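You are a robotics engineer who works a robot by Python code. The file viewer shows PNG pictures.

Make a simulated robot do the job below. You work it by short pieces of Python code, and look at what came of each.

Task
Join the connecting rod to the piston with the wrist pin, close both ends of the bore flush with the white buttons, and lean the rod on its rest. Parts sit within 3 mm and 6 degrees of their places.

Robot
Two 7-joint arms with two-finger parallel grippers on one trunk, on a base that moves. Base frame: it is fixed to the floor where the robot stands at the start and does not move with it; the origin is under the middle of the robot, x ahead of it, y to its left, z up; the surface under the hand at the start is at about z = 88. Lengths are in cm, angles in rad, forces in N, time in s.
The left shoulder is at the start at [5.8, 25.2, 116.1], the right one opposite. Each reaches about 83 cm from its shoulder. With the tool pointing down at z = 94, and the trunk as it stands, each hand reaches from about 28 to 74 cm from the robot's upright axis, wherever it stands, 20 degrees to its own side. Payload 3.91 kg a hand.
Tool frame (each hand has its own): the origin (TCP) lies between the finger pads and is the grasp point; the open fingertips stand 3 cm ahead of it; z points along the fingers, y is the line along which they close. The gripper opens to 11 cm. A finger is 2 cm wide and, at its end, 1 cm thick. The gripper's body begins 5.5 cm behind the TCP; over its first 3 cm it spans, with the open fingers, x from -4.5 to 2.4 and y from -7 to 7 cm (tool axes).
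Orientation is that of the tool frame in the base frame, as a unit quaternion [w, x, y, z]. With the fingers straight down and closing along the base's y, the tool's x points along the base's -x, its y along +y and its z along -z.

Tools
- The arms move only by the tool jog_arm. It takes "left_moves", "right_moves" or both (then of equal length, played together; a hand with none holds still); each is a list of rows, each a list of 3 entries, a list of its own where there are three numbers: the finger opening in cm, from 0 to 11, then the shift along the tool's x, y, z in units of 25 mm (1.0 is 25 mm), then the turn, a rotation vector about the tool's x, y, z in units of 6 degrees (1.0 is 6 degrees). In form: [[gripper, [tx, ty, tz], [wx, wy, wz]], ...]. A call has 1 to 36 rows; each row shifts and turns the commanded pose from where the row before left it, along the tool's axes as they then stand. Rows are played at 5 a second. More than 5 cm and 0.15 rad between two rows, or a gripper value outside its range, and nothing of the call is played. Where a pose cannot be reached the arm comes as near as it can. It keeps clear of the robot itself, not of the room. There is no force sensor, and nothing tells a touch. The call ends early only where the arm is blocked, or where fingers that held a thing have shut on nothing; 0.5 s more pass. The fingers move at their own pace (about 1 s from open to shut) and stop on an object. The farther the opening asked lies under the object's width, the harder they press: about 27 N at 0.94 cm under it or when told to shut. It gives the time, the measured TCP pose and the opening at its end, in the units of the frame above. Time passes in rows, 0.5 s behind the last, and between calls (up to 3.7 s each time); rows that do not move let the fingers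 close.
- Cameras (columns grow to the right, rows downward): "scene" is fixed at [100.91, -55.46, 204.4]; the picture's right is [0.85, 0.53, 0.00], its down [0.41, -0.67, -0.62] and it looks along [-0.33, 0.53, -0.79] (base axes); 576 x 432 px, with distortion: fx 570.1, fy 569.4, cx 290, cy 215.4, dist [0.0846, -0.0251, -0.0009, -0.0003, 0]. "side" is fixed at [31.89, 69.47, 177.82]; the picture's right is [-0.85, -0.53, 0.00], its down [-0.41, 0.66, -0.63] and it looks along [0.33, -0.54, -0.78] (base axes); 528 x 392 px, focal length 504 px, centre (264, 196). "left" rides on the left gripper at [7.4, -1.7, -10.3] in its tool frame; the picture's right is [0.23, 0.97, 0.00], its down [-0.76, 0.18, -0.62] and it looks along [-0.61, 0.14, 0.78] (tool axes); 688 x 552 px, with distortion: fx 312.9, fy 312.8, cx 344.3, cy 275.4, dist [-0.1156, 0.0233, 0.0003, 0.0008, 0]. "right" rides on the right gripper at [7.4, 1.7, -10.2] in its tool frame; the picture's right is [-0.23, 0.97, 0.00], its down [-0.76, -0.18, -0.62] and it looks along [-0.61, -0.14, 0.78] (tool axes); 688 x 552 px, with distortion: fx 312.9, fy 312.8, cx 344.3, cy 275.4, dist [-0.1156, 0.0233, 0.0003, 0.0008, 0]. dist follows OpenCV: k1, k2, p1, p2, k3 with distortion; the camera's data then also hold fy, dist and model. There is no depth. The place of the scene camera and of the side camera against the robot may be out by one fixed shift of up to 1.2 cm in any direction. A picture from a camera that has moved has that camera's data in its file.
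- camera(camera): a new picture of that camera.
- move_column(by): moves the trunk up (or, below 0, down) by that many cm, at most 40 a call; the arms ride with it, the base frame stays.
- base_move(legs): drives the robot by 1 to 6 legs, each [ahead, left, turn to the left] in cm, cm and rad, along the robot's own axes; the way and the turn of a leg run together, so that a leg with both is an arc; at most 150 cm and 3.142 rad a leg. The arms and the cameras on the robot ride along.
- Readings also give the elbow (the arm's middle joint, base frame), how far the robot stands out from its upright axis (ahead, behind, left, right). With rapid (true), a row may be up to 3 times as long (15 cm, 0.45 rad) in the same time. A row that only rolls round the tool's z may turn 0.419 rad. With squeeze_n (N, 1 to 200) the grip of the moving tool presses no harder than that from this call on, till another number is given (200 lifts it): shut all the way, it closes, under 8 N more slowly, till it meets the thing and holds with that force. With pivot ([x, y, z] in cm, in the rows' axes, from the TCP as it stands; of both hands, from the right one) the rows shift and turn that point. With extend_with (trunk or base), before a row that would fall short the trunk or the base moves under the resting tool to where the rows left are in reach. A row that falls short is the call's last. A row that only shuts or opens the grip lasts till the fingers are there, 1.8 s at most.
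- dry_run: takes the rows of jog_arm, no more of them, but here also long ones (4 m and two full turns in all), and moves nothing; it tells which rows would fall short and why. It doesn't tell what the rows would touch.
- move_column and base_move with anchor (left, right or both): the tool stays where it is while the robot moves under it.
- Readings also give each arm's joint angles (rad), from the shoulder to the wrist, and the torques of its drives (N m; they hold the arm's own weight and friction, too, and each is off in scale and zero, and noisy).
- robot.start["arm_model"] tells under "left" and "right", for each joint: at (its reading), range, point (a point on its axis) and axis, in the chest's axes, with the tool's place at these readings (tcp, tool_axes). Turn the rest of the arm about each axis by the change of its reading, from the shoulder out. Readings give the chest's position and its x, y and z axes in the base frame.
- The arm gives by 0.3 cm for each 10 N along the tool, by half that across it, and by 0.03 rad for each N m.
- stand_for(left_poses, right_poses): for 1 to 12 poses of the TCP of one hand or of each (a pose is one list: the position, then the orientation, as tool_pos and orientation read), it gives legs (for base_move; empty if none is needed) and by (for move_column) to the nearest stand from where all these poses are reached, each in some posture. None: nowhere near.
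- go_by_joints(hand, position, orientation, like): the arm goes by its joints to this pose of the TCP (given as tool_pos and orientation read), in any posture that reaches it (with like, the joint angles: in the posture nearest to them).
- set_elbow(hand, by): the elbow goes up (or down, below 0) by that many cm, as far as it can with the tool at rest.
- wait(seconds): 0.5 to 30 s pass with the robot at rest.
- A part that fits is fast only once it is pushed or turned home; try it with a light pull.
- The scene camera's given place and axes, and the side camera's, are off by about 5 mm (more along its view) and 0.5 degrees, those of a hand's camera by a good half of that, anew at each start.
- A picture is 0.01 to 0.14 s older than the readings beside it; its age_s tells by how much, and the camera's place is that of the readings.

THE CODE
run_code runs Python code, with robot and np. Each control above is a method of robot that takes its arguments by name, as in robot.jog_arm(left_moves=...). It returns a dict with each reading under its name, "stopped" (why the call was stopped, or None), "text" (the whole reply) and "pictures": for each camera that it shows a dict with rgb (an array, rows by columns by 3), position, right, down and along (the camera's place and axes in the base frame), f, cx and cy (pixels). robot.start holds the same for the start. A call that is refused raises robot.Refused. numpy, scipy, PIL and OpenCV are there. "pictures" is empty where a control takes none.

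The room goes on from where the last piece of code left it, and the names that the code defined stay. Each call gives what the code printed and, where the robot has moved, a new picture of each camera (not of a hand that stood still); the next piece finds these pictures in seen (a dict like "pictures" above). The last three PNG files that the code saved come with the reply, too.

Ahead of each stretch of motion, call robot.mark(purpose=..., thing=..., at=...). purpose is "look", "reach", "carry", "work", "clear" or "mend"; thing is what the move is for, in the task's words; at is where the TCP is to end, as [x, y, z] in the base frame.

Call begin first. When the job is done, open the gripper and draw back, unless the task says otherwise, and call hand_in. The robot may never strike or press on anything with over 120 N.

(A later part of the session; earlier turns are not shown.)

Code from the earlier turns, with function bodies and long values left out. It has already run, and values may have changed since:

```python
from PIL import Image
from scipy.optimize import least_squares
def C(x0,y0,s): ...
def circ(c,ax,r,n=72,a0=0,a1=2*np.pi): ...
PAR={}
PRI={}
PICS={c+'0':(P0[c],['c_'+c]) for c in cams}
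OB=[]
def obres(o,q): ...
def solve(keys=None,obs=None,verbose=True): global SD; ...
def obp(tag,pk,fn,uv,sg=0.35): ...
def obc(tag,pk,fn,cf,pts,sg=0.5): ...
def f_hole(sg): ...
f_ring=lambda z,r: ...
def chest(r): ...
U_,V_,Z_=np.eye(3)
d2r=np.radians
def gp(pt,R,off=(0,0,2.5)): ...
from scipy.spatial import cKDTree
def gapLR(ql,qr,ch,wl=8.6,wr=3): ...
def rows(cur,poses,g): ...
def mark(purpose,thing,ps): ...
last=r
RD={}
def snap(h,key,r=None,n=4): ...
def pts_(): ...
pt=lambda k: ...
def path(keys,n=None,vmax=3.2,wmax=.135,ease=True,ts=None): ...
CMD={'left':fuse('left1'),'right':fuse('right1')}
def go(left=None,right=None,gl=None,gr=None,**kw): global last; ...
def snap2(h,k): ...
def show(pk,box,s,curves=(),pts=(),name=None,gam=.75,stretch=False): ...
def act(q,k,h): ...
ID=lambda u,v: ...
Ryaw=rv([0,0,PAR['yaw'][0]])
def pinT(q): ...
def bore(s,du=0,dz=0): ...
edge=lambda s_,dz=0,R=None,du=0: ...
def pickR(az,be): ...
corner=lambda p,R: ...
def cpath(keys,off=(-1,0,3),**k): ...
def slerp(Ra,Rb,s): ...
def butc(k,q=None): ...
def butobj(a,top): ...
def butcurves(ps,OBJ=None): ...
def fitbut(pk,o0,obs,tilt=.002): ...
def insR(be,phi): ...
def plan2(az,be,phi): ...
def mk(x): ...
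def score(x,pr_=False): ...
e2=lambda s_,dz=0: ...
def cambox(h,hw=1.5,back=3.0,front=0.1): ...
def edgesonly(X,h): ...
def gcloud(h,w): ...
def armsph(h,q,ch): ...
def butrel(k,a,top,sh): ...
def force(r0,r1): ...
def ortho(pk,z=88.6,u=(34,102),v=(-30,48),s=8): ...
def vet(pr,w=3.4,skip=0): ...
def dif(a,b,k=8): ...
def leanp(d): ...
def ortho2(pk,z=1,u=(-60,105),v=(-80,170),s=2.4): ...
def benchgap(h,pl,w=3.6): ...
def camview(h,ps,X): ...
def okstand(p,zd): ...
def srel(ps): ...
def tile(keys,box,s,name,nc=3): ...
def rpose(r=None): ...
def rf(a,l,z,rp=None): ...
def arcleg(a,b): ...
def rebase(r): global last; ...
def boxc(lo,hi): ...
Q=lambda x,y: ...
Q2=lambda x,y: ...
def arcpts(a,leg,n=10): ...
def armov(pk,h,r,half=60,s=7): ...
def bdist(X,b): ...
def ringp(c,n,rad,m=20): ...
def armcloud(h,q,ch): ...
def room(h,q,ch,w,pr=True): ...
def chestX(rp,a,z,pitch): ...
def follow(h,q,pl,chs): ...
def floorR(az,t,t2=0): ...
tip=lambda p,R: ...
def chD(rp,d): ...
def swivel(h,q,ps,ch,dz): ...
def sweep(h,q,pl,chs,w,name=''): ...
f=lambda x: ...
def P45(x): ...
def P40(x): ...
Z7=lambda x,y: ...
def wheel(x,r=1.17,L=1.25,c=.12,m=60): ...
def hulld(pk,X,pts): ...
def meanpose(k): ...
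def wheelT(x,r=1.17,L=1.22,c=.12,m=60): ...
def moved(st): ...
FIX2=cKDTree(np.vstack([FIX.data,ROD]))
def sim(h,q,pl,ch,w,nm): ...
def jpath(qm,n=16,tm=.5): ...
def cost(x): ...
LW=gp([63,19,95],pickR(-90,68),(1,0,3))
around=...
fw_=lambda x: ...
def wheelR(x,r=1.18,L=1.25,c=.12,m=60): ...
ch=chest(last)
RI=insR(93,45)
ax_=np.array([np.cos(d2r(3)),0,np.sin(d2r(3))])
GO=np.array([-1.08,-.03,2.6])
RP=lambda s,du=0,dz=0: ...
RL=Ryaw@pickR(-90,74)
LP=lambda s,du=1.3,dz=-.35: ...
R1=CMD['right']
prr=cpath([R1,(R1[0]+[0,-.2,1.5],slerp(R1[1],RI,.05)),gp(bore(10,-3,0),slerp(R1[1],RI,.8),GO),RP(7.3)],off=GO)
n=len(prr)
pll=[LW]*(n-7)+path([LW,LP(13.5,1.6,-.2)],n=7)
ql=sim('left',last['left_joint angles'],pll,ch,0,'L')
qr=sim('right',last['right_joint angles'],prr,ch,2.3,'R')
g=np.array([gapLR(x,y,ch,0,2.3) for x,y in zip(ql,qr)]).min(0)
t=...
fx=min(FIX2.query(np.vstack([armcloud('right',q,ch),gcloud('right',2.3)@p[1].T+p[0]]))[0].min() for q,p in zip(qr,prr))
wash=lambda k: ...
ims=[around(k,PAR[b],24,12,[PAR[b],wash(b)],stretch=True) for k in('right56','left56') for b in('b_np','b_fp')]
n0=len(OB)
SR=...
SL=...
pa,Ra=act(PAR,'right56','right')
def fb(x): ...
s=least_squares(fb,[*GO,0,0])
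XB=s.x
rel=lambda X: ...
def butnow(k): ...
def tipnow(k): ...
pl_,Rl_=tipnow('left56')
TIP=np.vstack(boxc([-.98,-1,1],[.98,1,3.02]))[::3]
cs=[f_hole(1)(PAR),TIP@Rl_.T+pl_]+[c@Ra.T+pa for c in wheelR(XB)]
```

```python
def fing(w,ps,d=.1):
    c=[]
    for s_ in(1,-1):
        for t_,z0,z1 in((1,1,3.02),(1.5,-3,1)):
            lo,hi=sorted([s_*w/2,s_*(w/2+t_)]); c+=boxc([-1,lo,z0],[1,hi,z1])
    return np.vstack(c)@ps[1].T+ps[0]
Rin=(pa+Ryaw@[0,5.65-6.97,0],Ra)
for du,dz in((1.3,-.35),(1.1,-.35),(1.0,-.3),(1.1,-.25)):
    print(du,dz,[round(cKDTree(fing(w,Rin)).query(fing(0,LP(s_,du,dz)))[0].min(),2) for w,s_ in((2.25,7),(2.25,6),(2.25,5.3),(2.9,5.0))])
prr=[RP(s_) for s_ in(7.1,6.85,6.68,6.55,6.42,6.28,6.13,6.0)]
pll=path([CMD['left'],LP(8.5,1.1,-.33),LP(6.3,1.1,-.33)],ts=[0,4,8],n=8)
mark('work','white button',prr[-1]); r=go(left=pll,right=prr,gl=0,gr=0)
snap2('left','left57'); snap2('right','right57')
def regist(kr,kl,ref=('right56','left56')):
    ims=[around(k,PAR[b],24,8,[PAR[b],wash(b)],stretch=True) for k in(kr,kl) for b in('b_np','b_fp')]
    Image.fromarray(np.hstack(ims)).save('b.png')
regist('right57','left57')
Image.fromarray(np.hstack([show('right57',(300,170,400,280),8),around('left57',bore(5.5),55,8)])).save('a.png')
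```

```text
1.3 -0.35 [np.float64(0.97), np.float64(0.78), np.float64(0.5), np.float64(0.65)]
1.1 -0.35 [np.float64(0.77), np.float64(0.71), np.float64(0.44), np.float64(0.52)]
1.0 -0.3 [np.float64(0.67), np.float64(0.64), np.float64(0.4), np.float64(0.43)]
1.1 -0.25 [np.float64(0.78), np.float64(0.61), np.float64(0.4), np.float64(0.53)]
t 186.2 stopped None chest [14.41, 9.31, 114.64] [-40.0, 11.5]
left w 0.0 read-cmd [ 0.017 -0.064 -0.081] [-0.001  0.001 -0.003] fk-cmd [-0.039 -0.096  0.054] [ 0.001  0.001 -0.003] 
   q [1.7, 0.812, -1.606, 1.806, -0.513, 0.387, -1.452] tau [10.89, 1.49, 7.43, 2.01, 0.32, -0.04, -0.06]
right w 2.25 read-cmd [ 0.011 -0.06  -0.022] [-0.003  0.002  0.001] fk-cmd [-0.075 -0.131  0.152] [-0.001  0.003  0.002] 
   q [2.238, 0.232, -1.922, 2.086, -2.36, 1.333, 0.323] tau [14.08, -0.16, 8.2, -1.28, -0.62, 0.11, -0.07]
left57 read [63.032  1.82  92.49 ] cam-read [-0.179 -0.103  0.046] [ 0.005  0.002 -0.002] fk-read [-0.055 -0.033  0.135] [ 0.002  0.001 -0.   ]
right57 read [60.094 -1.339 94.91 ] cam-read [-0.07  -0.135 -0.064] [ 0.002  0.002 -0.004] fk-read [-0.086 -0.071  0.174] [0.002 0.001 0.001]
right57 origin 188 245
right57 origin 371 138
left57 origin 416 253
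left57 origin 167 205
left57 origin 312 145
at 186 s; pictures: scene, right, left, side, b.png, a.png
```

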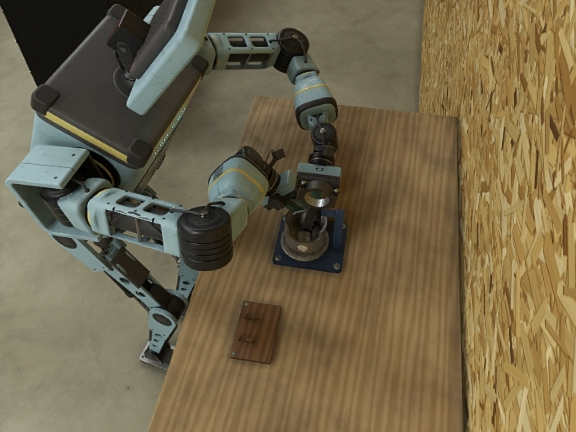

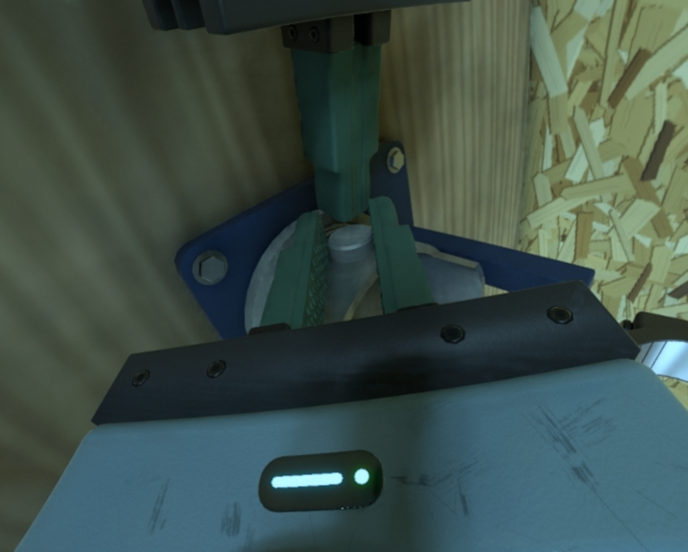

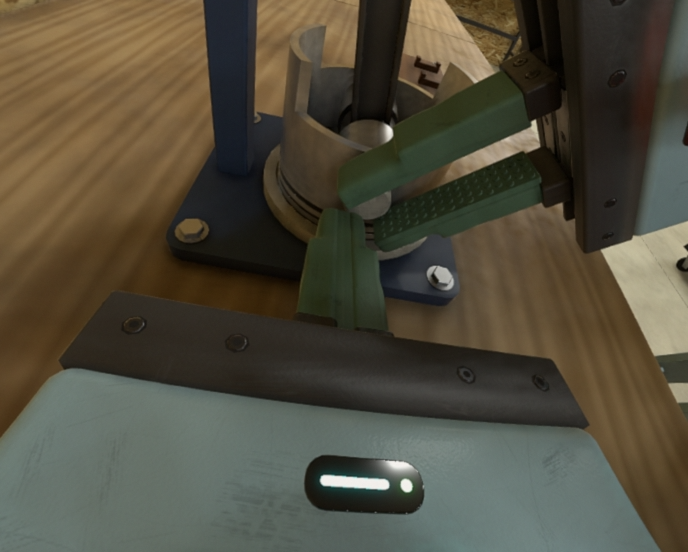

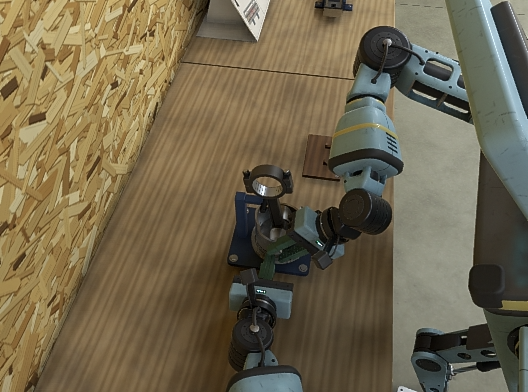

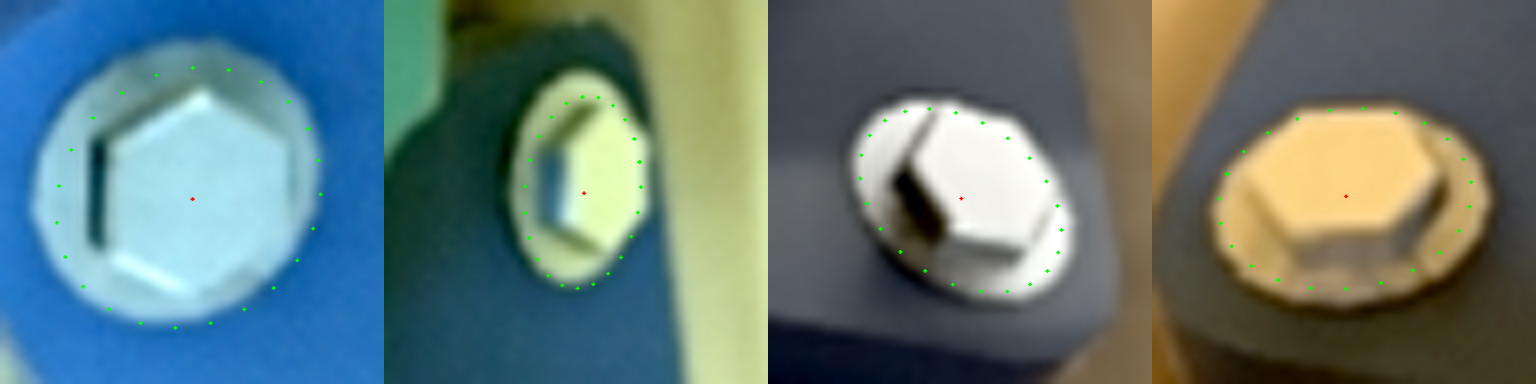

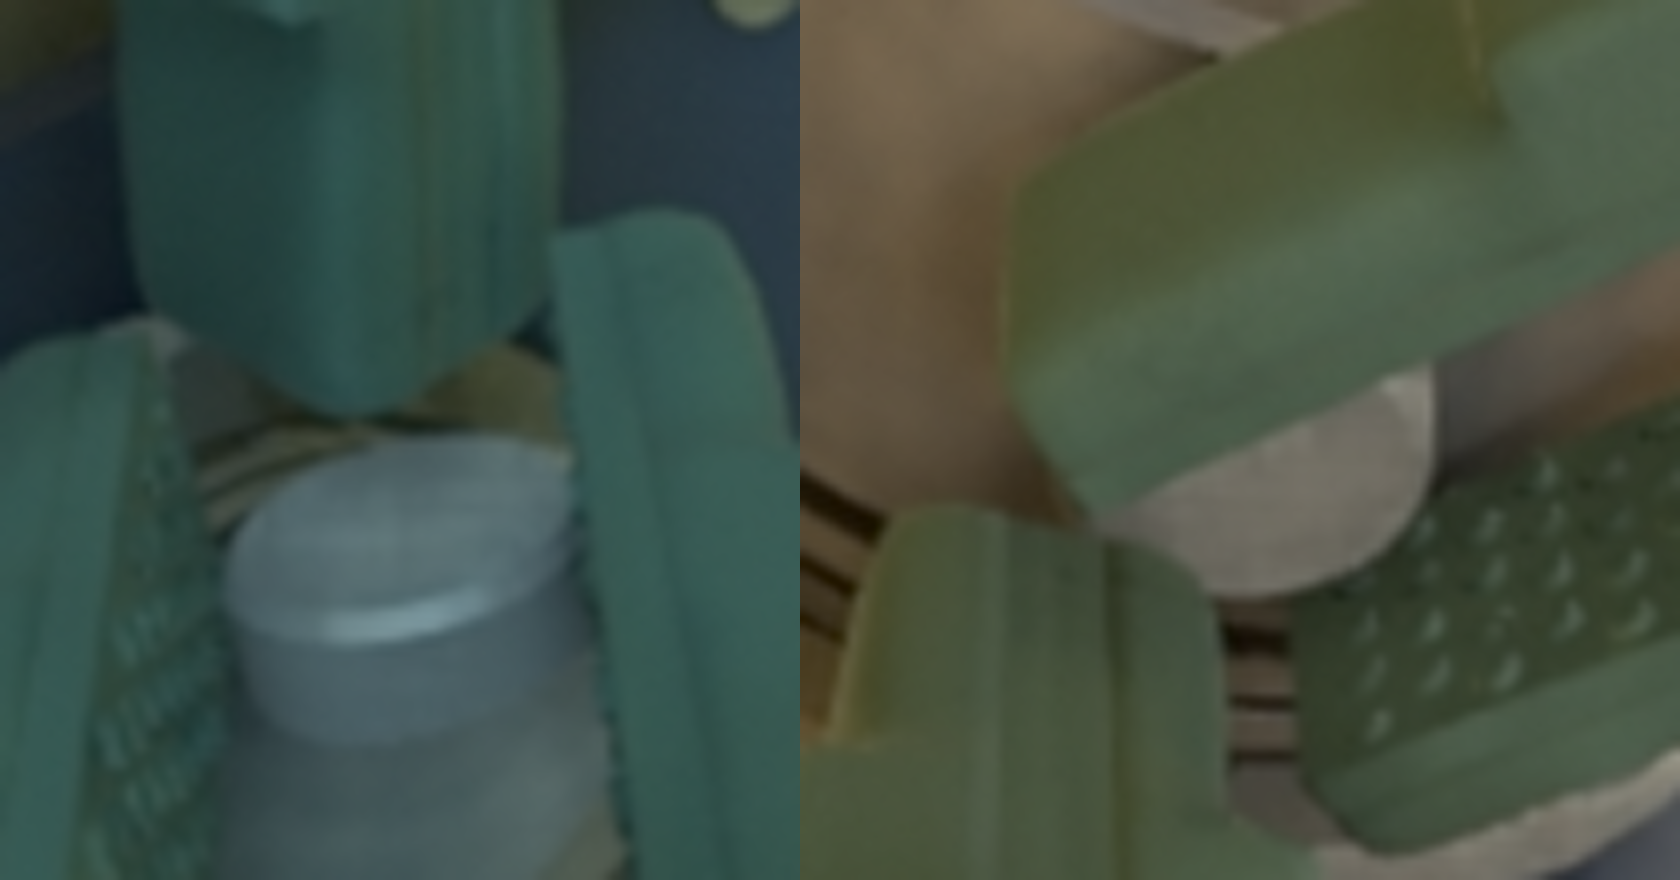

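```python
def reg(k,np_,fp_,extra=None):
    n0=len(OB); PRI['n_'+k]=(np.zeros(6),np.array([.12]*3+[.003]*3))
    if np_: obp('b_np',k,pt('b_np'),np_)
    if fp_: obp('b_fp',k,pt('b_fp'),fp_)
    if extra: extra()
    solve(['n_'+k],OB[n0:],verbose=False); print([np.round(obres(o,PAR),1) for o in OB[n0:]])
reg('right57',(210.06,267.56),(395.1,160.25),lambda:obc('hole+','right57',f_hole(1),C(300,170,8),[(262,712),(300,738),(360,746),(430,735),(500,710)]))
reg('left57',(440.5,278),(192.06,230.75))
butnow('right57'); pl_,Rl_=tipnow('left57'); pa,Ra=act(PAR,'right57','right')
cs=[f_hole(1)(PAR),TIP@Rl_.T+pl_]+[c@Ra.T+pa for c in wheelR(XB)[2:]]
Image.fromarray(np.hstack([show('right57',(300,170,400,280),8,cs),around('left57',bore(5.5),55,8,cs)])).save('a.png')
snap('scene','scene57',n=12); around('scene57',bore(-5),14,28,[f_hole(-1)(PAR)],name='b.png');
```

```text
[array([0.2, 0.2]), array([0.4, 0. ]), array([ 0.6,  0.2, -0.1, -0.4, -0.7])]
[array([-0. ,  0.1]), array([-0. , -0.1])]
right57 outer s,du,dz [ 5.67  0.09 -0.07] inner [ 4.42  0.11 -0.07]
left57 left tip [ 6.19  1.06 -0.31] cmd [ 6.3   1.1  -0.33]
left57 origin 312 146
scene57 origin 288 234
at 186 s; pictures: a.png, b.png
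```

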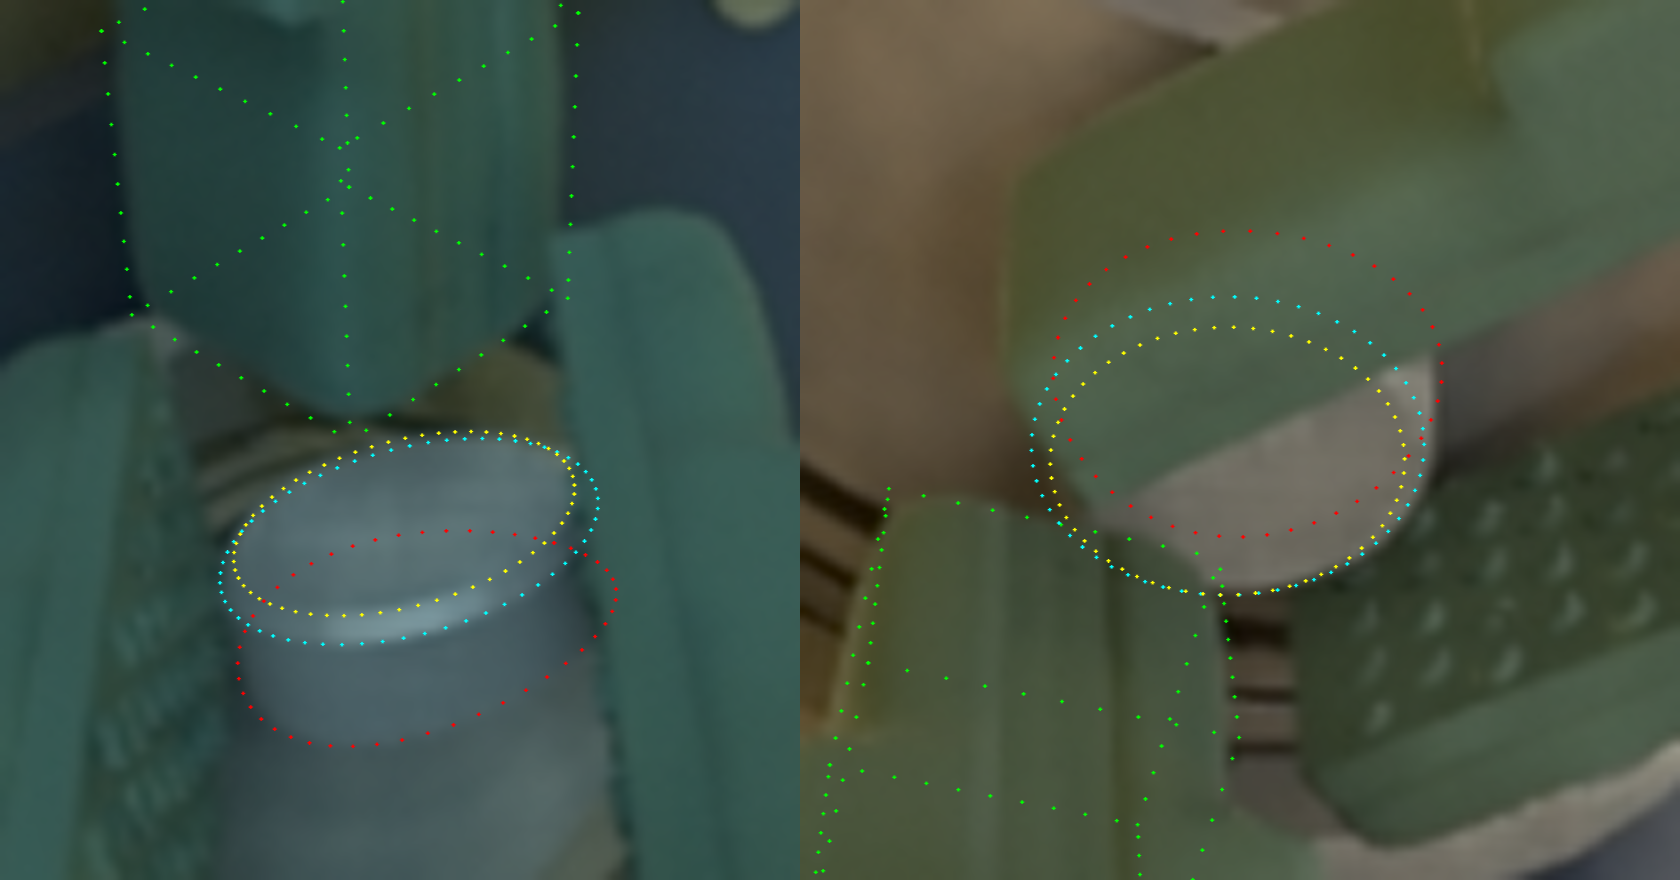

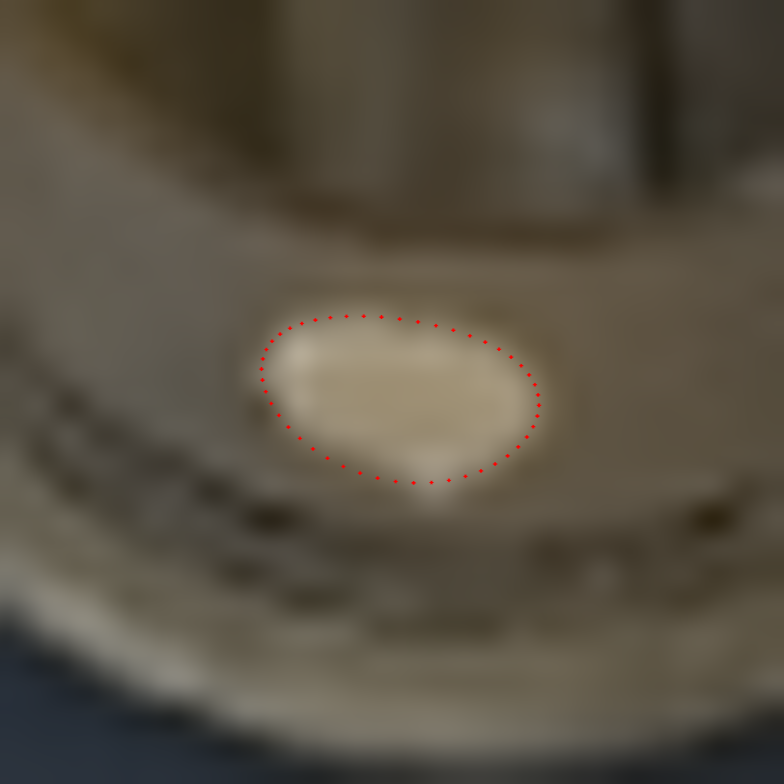

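```python
LQ=lambda s_:LP(s_,.97,-.24)
pll=[LQ(s_) for s_ in(6.0,5.82,5.7,5.6,5.52,5.46,5.46,5.46,5.46,5.46)]; prr=[CMD['right']]*len(pll)
mark('work','white button',pll[-1]); r=go(left=pll,right=prr,gl=0,gr=[0]*8+[2.6,3.1],squeeze_n=3)
snap2('left','left58'); snap2('right','right58'); regist('right58','left58')
Image.fromarray(np.hstack([show('right58',(300,170,400,280),8),around('left58',bore(5.5),55,8)])).save('a.png')
```

```text
t 188.4 stopped None chest [14.4, 9.31, 114.6] [-40.0, 11.5]
left w 0.0 read-cmd [ 0.063 -0.054 -0.141] [ 0.     0.001 -0.004] fk-cmd [-0.05  -0.109  0.053] [-0.     0.001 -0.004] 
   q [1.709, 0.792, -1.614, 1.805, -0.52, 0.37, -1.438] tau [11.57, 1.33, 7.44, 2.54, 0.33, -0.11, -0.04]
right w 3.14 read-cmd [-0.002 -0.066  0.028] [-0.001  0.003  0.001] fk-cmd [-0.058 -0.14   0.191] [-0.001  0.004  0.003] 
   q [2.25, 0.23, -1.93, 2.086, -2.354, 1.323, 0.328] tau [14.01, 0.56, 8.48, -1.68, -0.79, -0.01, -0.1]
left58 read [62.955  0.989 92.52 ] cam-read [-0.178 -0.067 -0.018] [0.003 0.002 0.   ] fk-read [-0.113 -0.055  0.194] [-0.    -0.001 -0.001]
right58 read [60.081 -1.345 94.96 ] cam-read [-0.038 -0.084  0.092] [ 0.001  0.001 -0.003] fk-read [-0.056 -0.074  0.163] [0.    0.    0.002]
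right58 origin 187 245
right58 origin 370 138
left58 origin 415 265
left58 origin 159 216
left58 origin 309 157
at 188 s; pictures: scene, right, left, side, b.png, a.png
```

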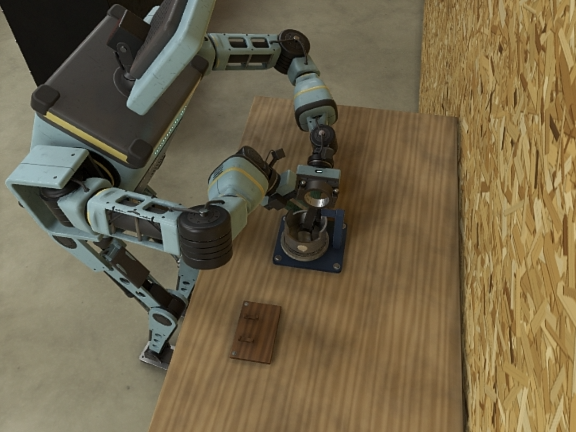

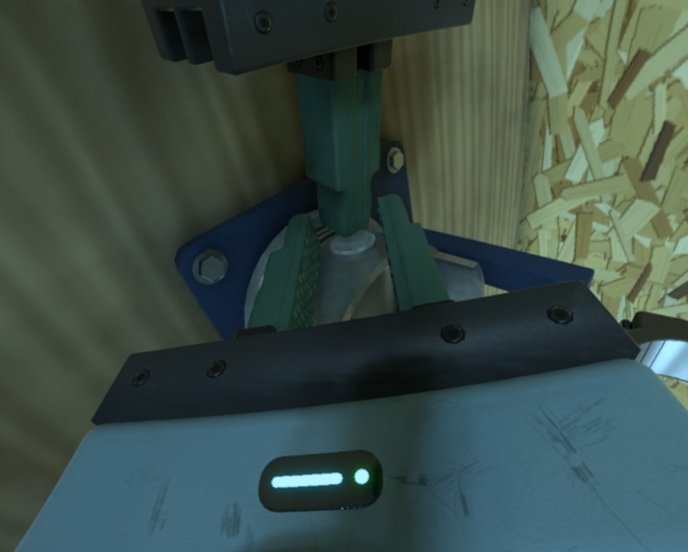

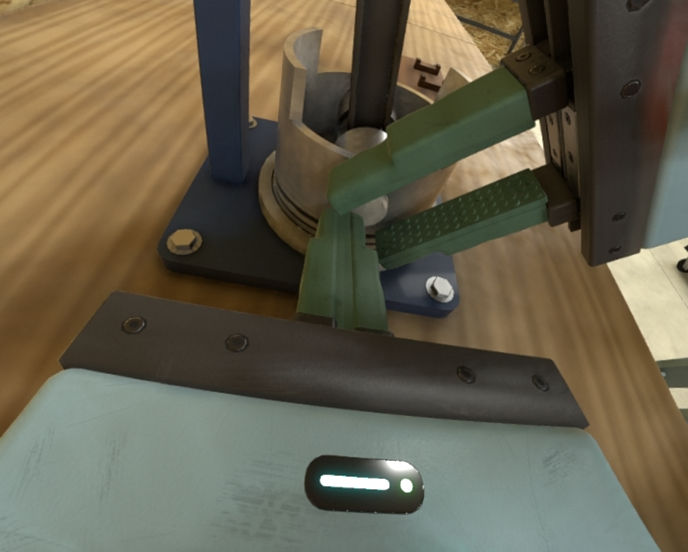

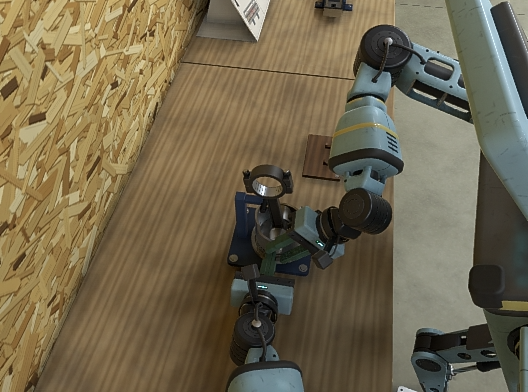

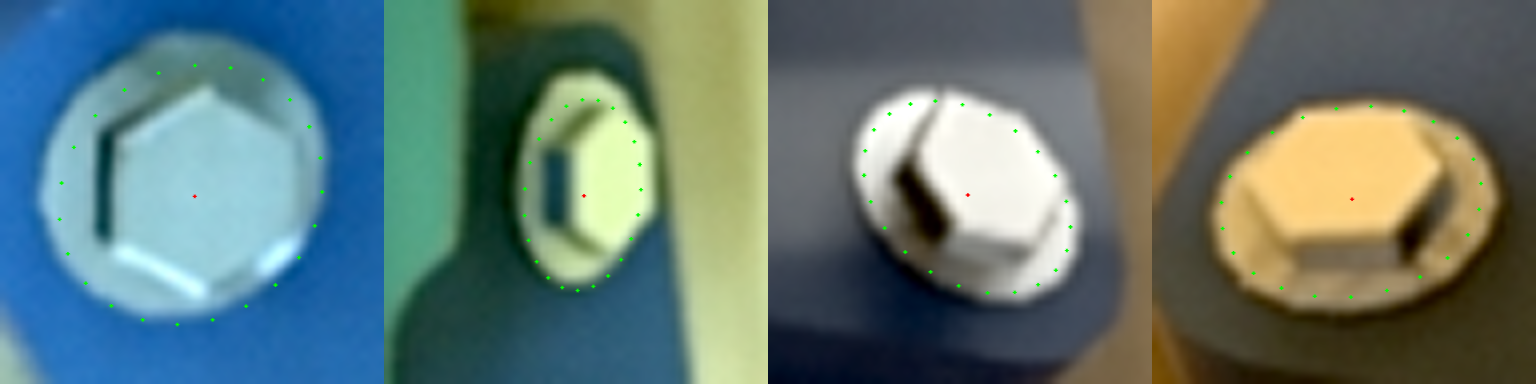

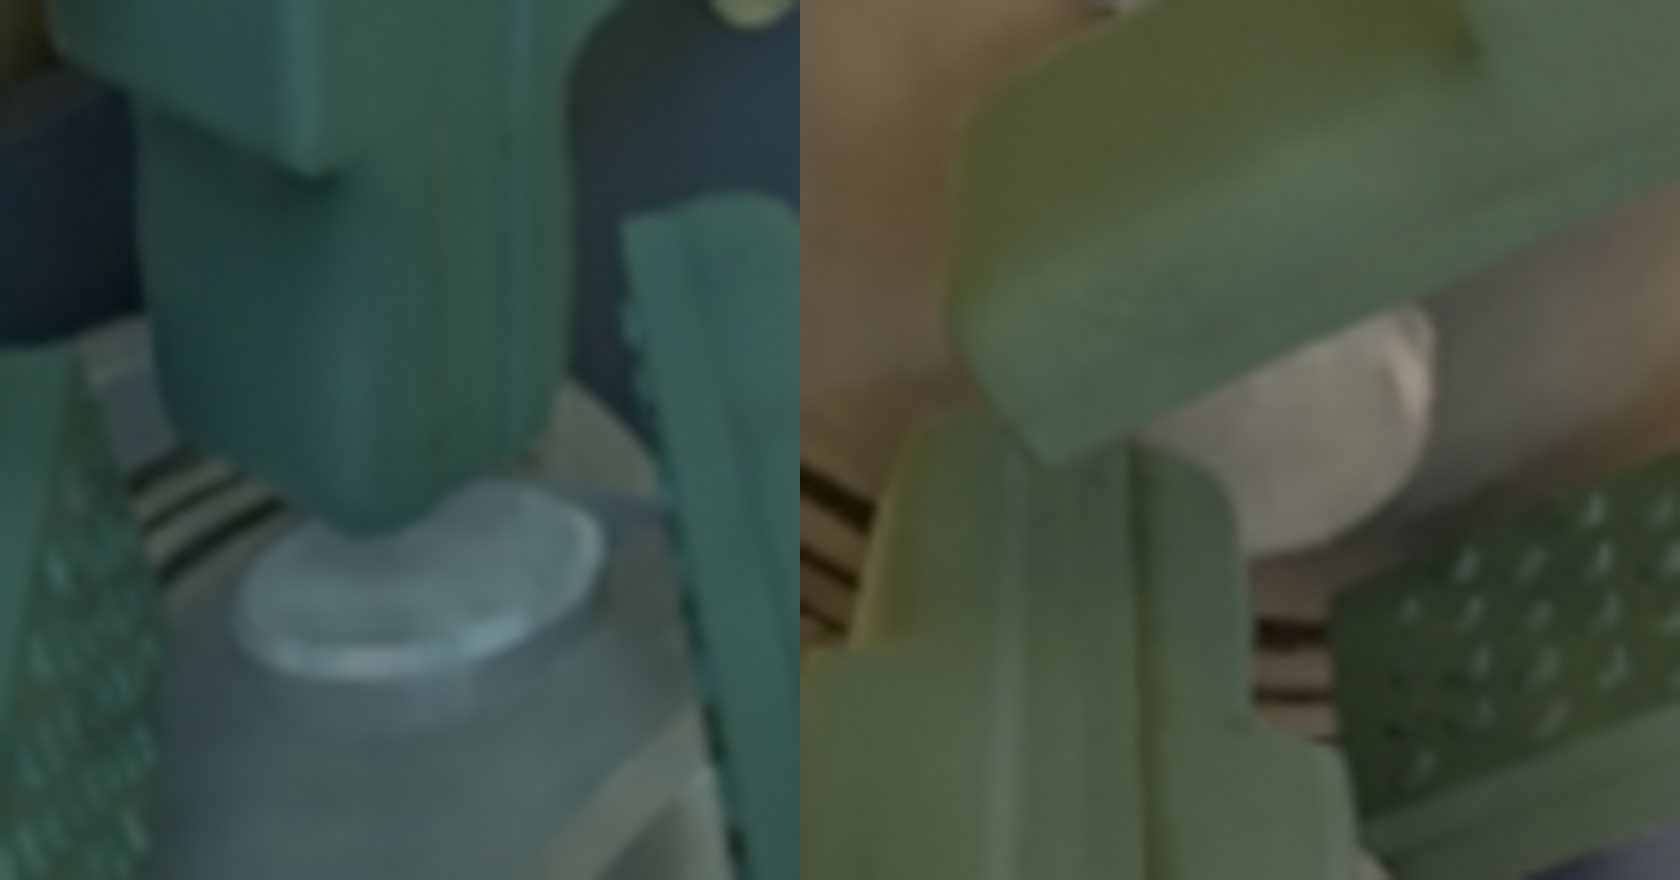

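```python
pll=[LQ(s_) for s_ in(5.36,5.26,5.17,5.1,5.05)]
mark('work','white button',pll[-1]); r=go(left=pll,gl=0)
snap2('left','left59'); snap2('right','right59'); snap('scene','scene59',n=12); regist('right59','left59')
Image.fromarray(np.hstack([show('right59',(320,215,390,275),12,stretch=True),around('left59',bore(5),36,10,stretch=True)])).save('a.png')
Image.fromarray(np.hstack([around(k,bore(-5),14,28,[f_hole(-1)(PAR)]) for k in('scene57','scene59')])).save('c.png')
```

```text
t 189.8 stopped None chest [14.38, 9.33, 114.61] [-40.0, 11.5]
left w 0.0 read-cmd [ 0.041  0.04  -0.071] [-0.001  0.001 -0.007] fk-cmd [-0.027 -0.013 -0.015] [ 0.001  0.001 -0.005] 
   q [1.71, 0.782, -1.616, 1.799, -0.524, 0.367, -1.433] tau [11.6, 0.44, 7.53, 2.37, 0.37, -0.28, -0.03]
right w 3.14 read-cmd [-0.011 -0.062  0.028] [-0.001  0.003  0.001] fk-cmd [-0.067 -0.119  0.207] [-0.001  0.003  0.003] 
   q [2.25, 0.23, -1.93, 2.086, -2.354, 1.323, 0.328] tau [14.02, -0.27, 8.54, -1.62, -0.79, 0.05, -0.11]
left59 read [62.935  0.673 92.59 ] cam-read [-0.144 -0.137 -0.085] [0.005 0.002 0.003] fk-read [-0.068 -0.053  0.056] [0.002 0.    0.002]
right59 read [60.072 -1.341 94.96 ] cam-read [-0.034 -0.078  0.085] [ 0.001  0.001 -0.004] fk-read [-0.056 -0.057  0.179] [-0.     0.     0.002]
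right59 origin 187 245
right59 origin 370 138
left59 origin 416 270
left59 origin 157 221
left59 origin 328 173
scene57 origin 288 234
scene59 origin 288 234
at 190 s; pictures: scene, side, b.png, a.png, c.png
```

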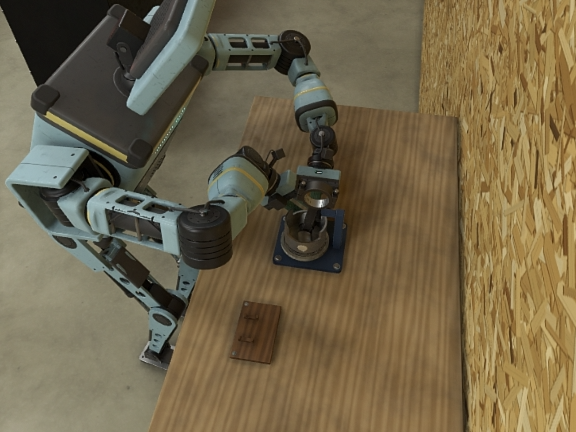

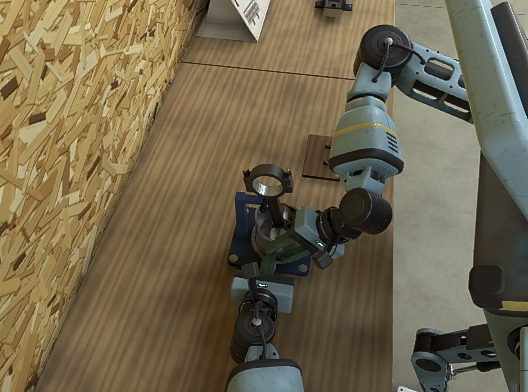

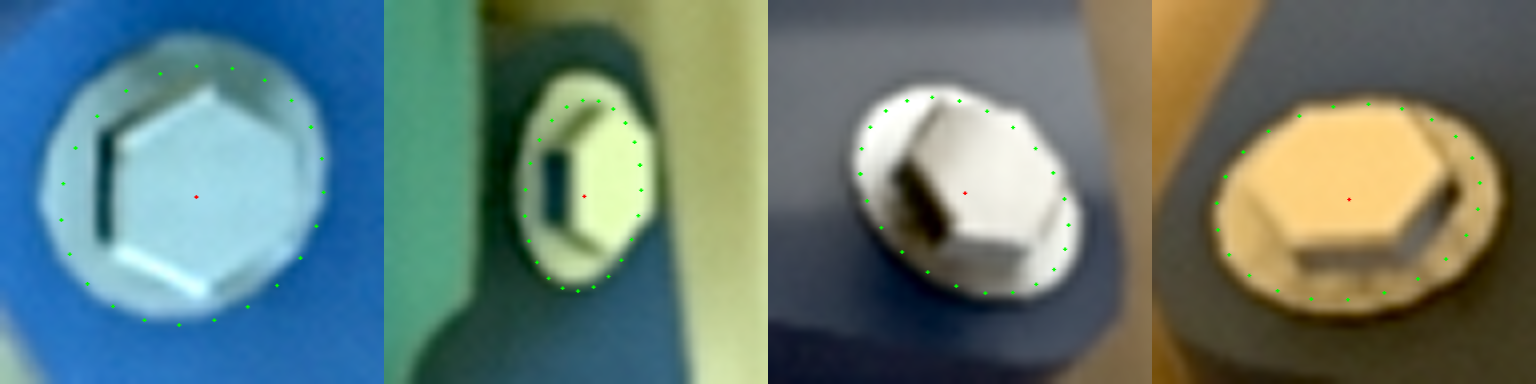

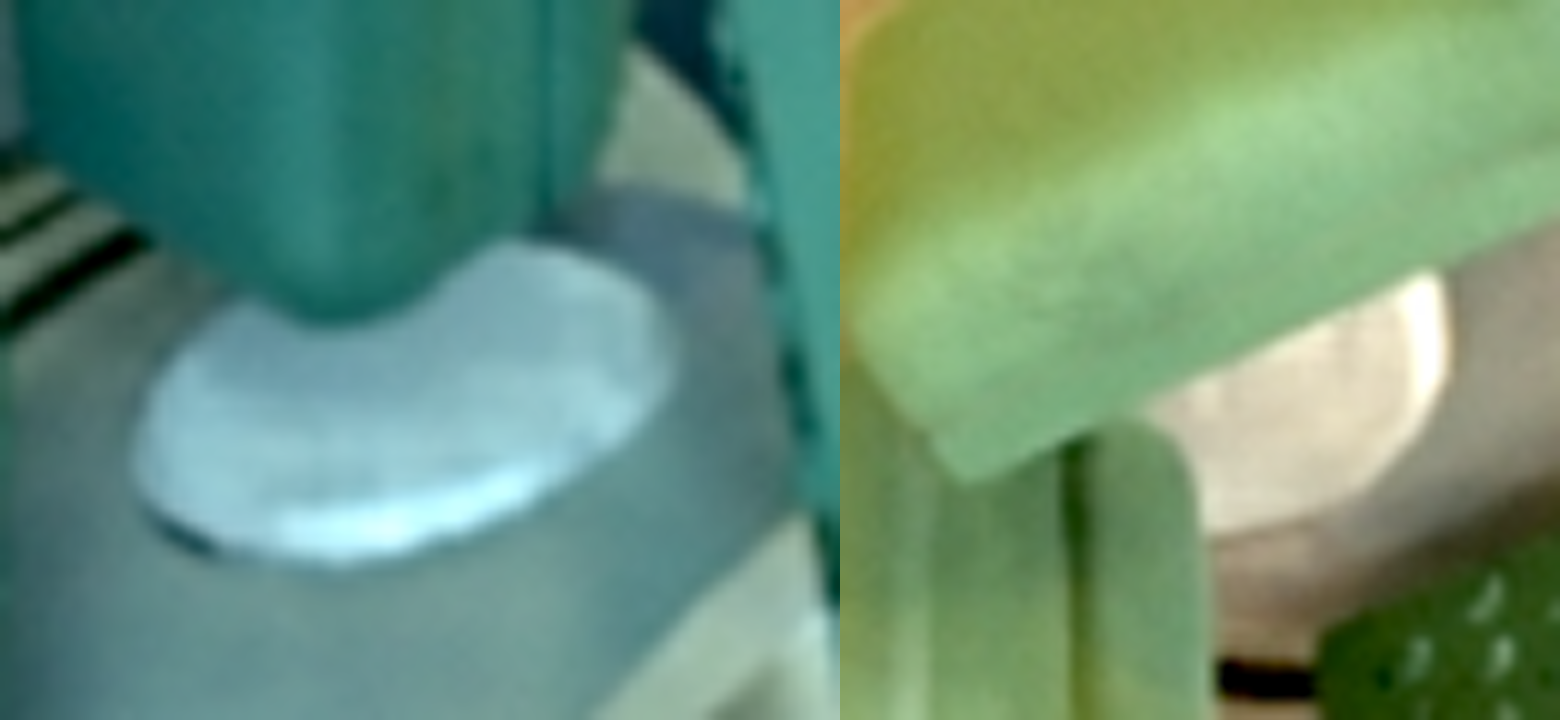

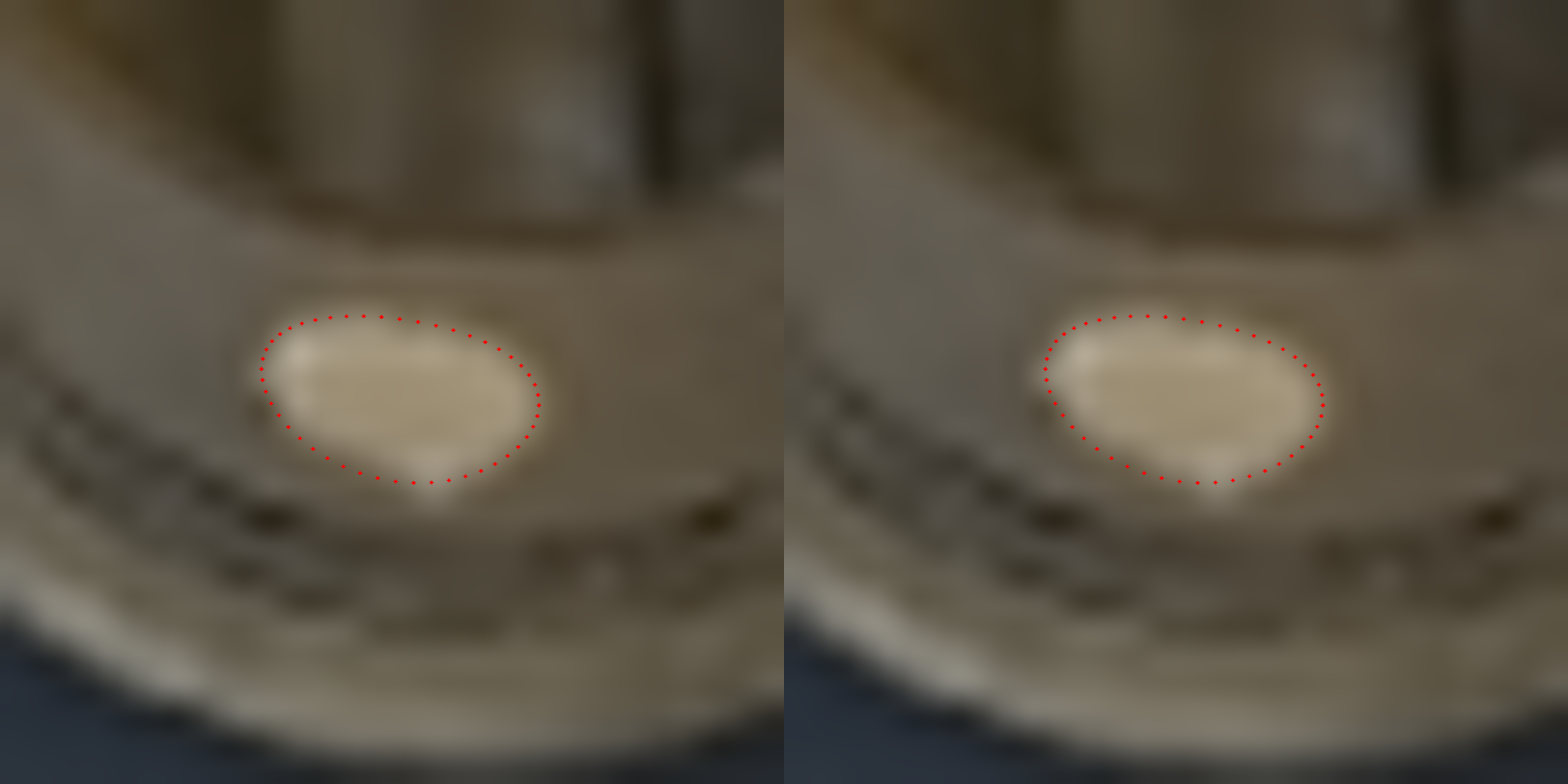

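```python
reg('right59',(187+183.5/8,245+176.5/8),(370+199/8,138+179/8),lambda:obc('hole+','right59',f_hole(1),C(320,215,12),[(180,545),(250,566),(340,568),(440,548),(540,500),(620,440)]))
reg('left59',(416+199.5/8,270+192/8),(157+206.5/8,221+205.5/8)); tipnow('left59')
face=lambda s_,r_=1.06,m=48:ringp(bore(s_),Ryaw[:,1],r_,m)
print(np.abs(PICS['scene59'][0]['rgb']-PICS['scene57'][0]['rgb'])[242:254,295:310].mean(),np.abs(PICS['scene59'][0]['rgb']-PICS['scene57'][0]['rgb'])[242:254,295:310].max())
Image.fromarray(np.hstack([show('right59',(325,228,382,268),14,c,stretch=True,gam=1.5) for c in((),[f_hole(1)(PAR),face(5.05),face(5.25)])])).save('a.png')
Image.fromarray(np.vstack([np.hstack([show('right51',(0,80,30,120),16,c,stretch=True,gam=1.5) for c in((),[f_hole(-1)(PAR),face(-5.05),face(-4.8)])])])).save('b.png')
Image.fromarray(np.hstack([around('right20',bore(-5),30,13,c,stretch=True) for c in((),[f_hole(-1)(PAR),face(-5.05),face(-4.8)])])).save('c.png')
```

```text
[array([0.2, 0.2]), array([ 0.4, -0. ]), array([ 0.7,  0.6, -0.1, -0.7, -0.6, -0.3])]
[array([0. , 0.1]), array([-0. , -0.1])]
left59 left tip [ 5.05  0.96 -0.28] cmd [ 5.05  0.97 -0.24]
0.7160493827160495 9.0
right20 origin 323 210
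right20 origin 323 210
at 190 s; pictures: a.png, b.png, c.png
```

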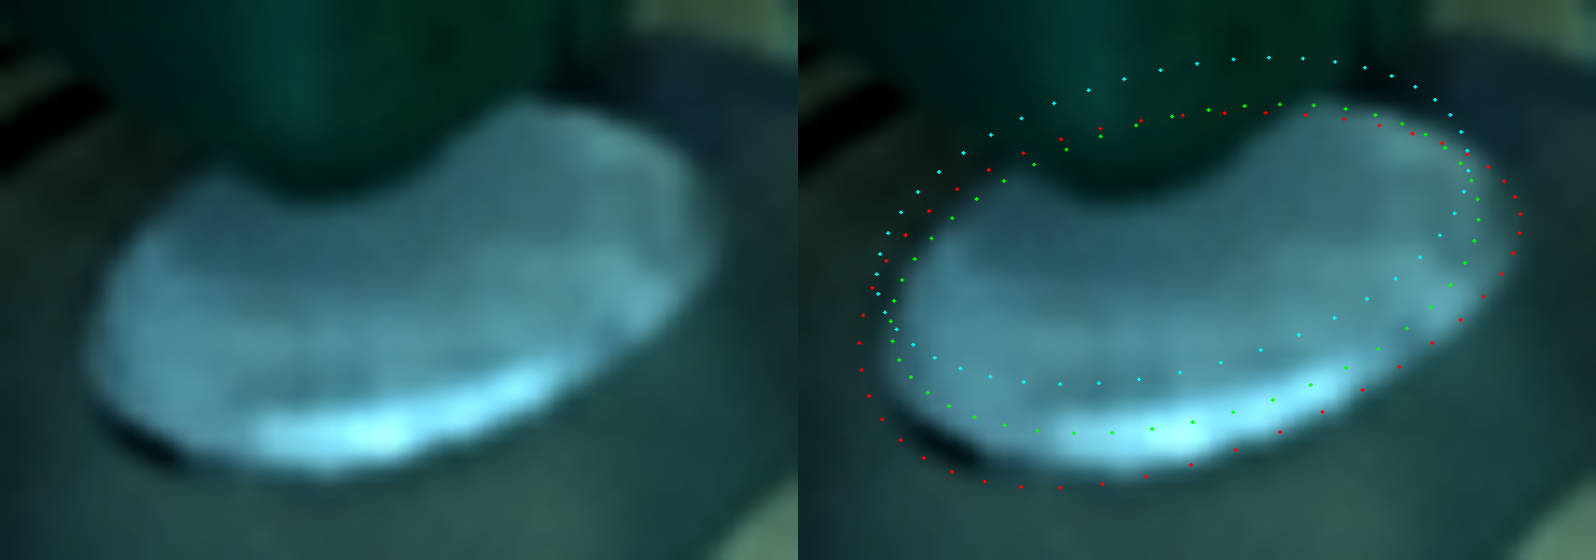

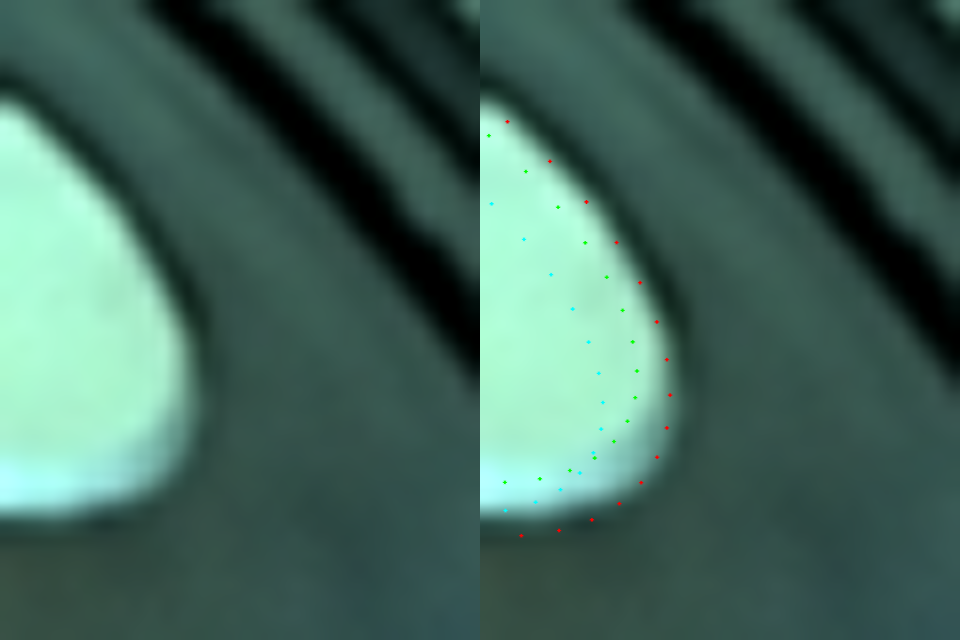

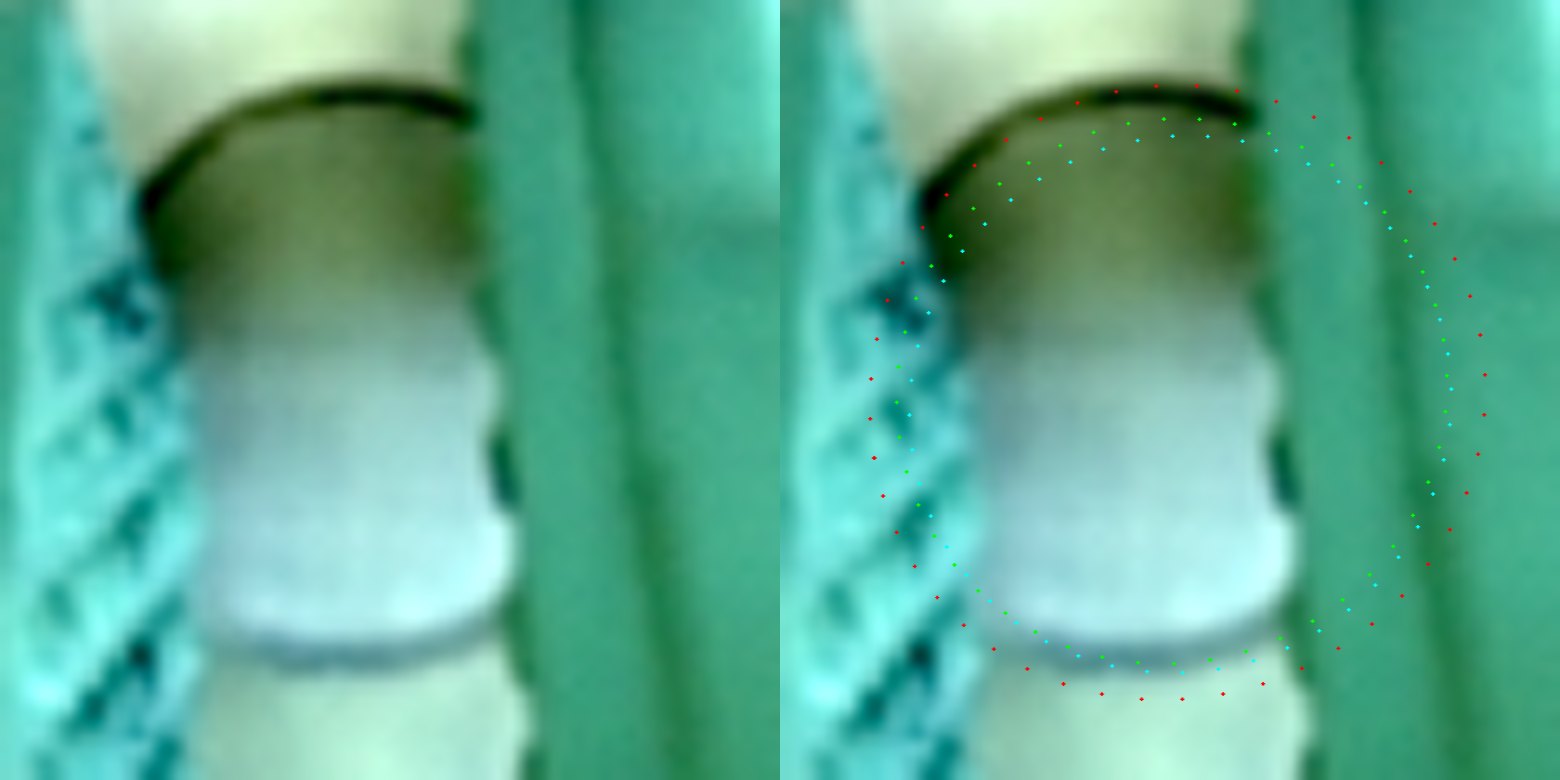

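```python
pll=[LQ(s_) for s_ in(5.01,4.98)]
mark('work','white button',pll[-1]); r=go(left=pll,gl=0)
snap2('right','right60'); snap('scene','scene60',n=12)
Image.fromarray(np.hstack([show(k,(325,228,382,268),14,stretch=True,gam=1.5) for k in('right59','right60')])).save('a.png')
Image.fromarray(np.hstack([around(k,bore(-5),14,28,[f_hole(-1)(PAR)]) for k in('scene57','scene60')])).save('c.png')
print(np.abs(PICS['scene60'][0]['rgb']-PICS['scene57'][0]['rgb'])[242:254,295:310].mean())
for k in('right58','right59','right60'): print(k,PICS[k][0]['rgb'][232:266,351:354].mean((1,2)).round())
```

```text
t 190.4 stopped None chest [14.38, 9.34, 114.61] [-40.0, 11.5]
left w 0.0 read-cmd [ 0.033  0.091 -0.071] [-0.    -0.001 -0.002] fk-cmd [-0.031  0.038  0.021] [ 0.001 -0.    -0.004] 
   q [1.712, 0.782, -1.618, 1.801, -0.524, 0.363, -1.433] tau [11.78, -0.45, 7.31, 3.15, 0.31, -0.15, -0.02]
right w 3.14 read-cmd [-0.008 -0.053  0.028] [-0.001  0.003  0.001] fk-cmd [-0.063 -0.11   0.207] [-0.001  0.003  0.003] 
   q [2.25, 0.23, -1.93, 2.086, -2.354, 1.323, 0.328] tau [13.89, 0.1, 8.37, -1.77, -0.76, 0.04, -0.08]
right60 read [60.076 -1.332 94.96 ] cam-read [-0.03  -0.069  0.086] [ 0.     0.001 -0.003] fk-read [-0.056 -0.057  0.179] [-0.     0.     0.002]
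scene57 origin 288 234
scene60 origin 288 234
1.2152777777777775
right58 [36. 37. 41. 52. 62. 65. 64. 65. 66. 69. 75. 78. 80. 79. 76. 76. 76. 75. 85. 94. 95. 90. 80. 74. 71. 70. 69. 68. 66. 59. 56. 56. 56. 56.]
right59 [ 38.  38.  38.  38.  37.  36.  35.  34.  37.  46.  56.  61.  63.  63.  64.  65.  68.  71.  75.  77.  79.  79.  79.  81.  88. 101. 111. 111.  92.
  65.  53.  54.  55.  56.]
right60 [ 35.  34.  35.  35.  36.  36.  35.  34.  34.  38.  48.  58.  62.  63.  63.  63.  65.  66.  69.  71.  73.  71.  70.  70.  71.  78.  92. 100.  99.
  81.  58.  51.  52.  54.]
at 191 s; pictures: scene, side, a.png, c.png
```

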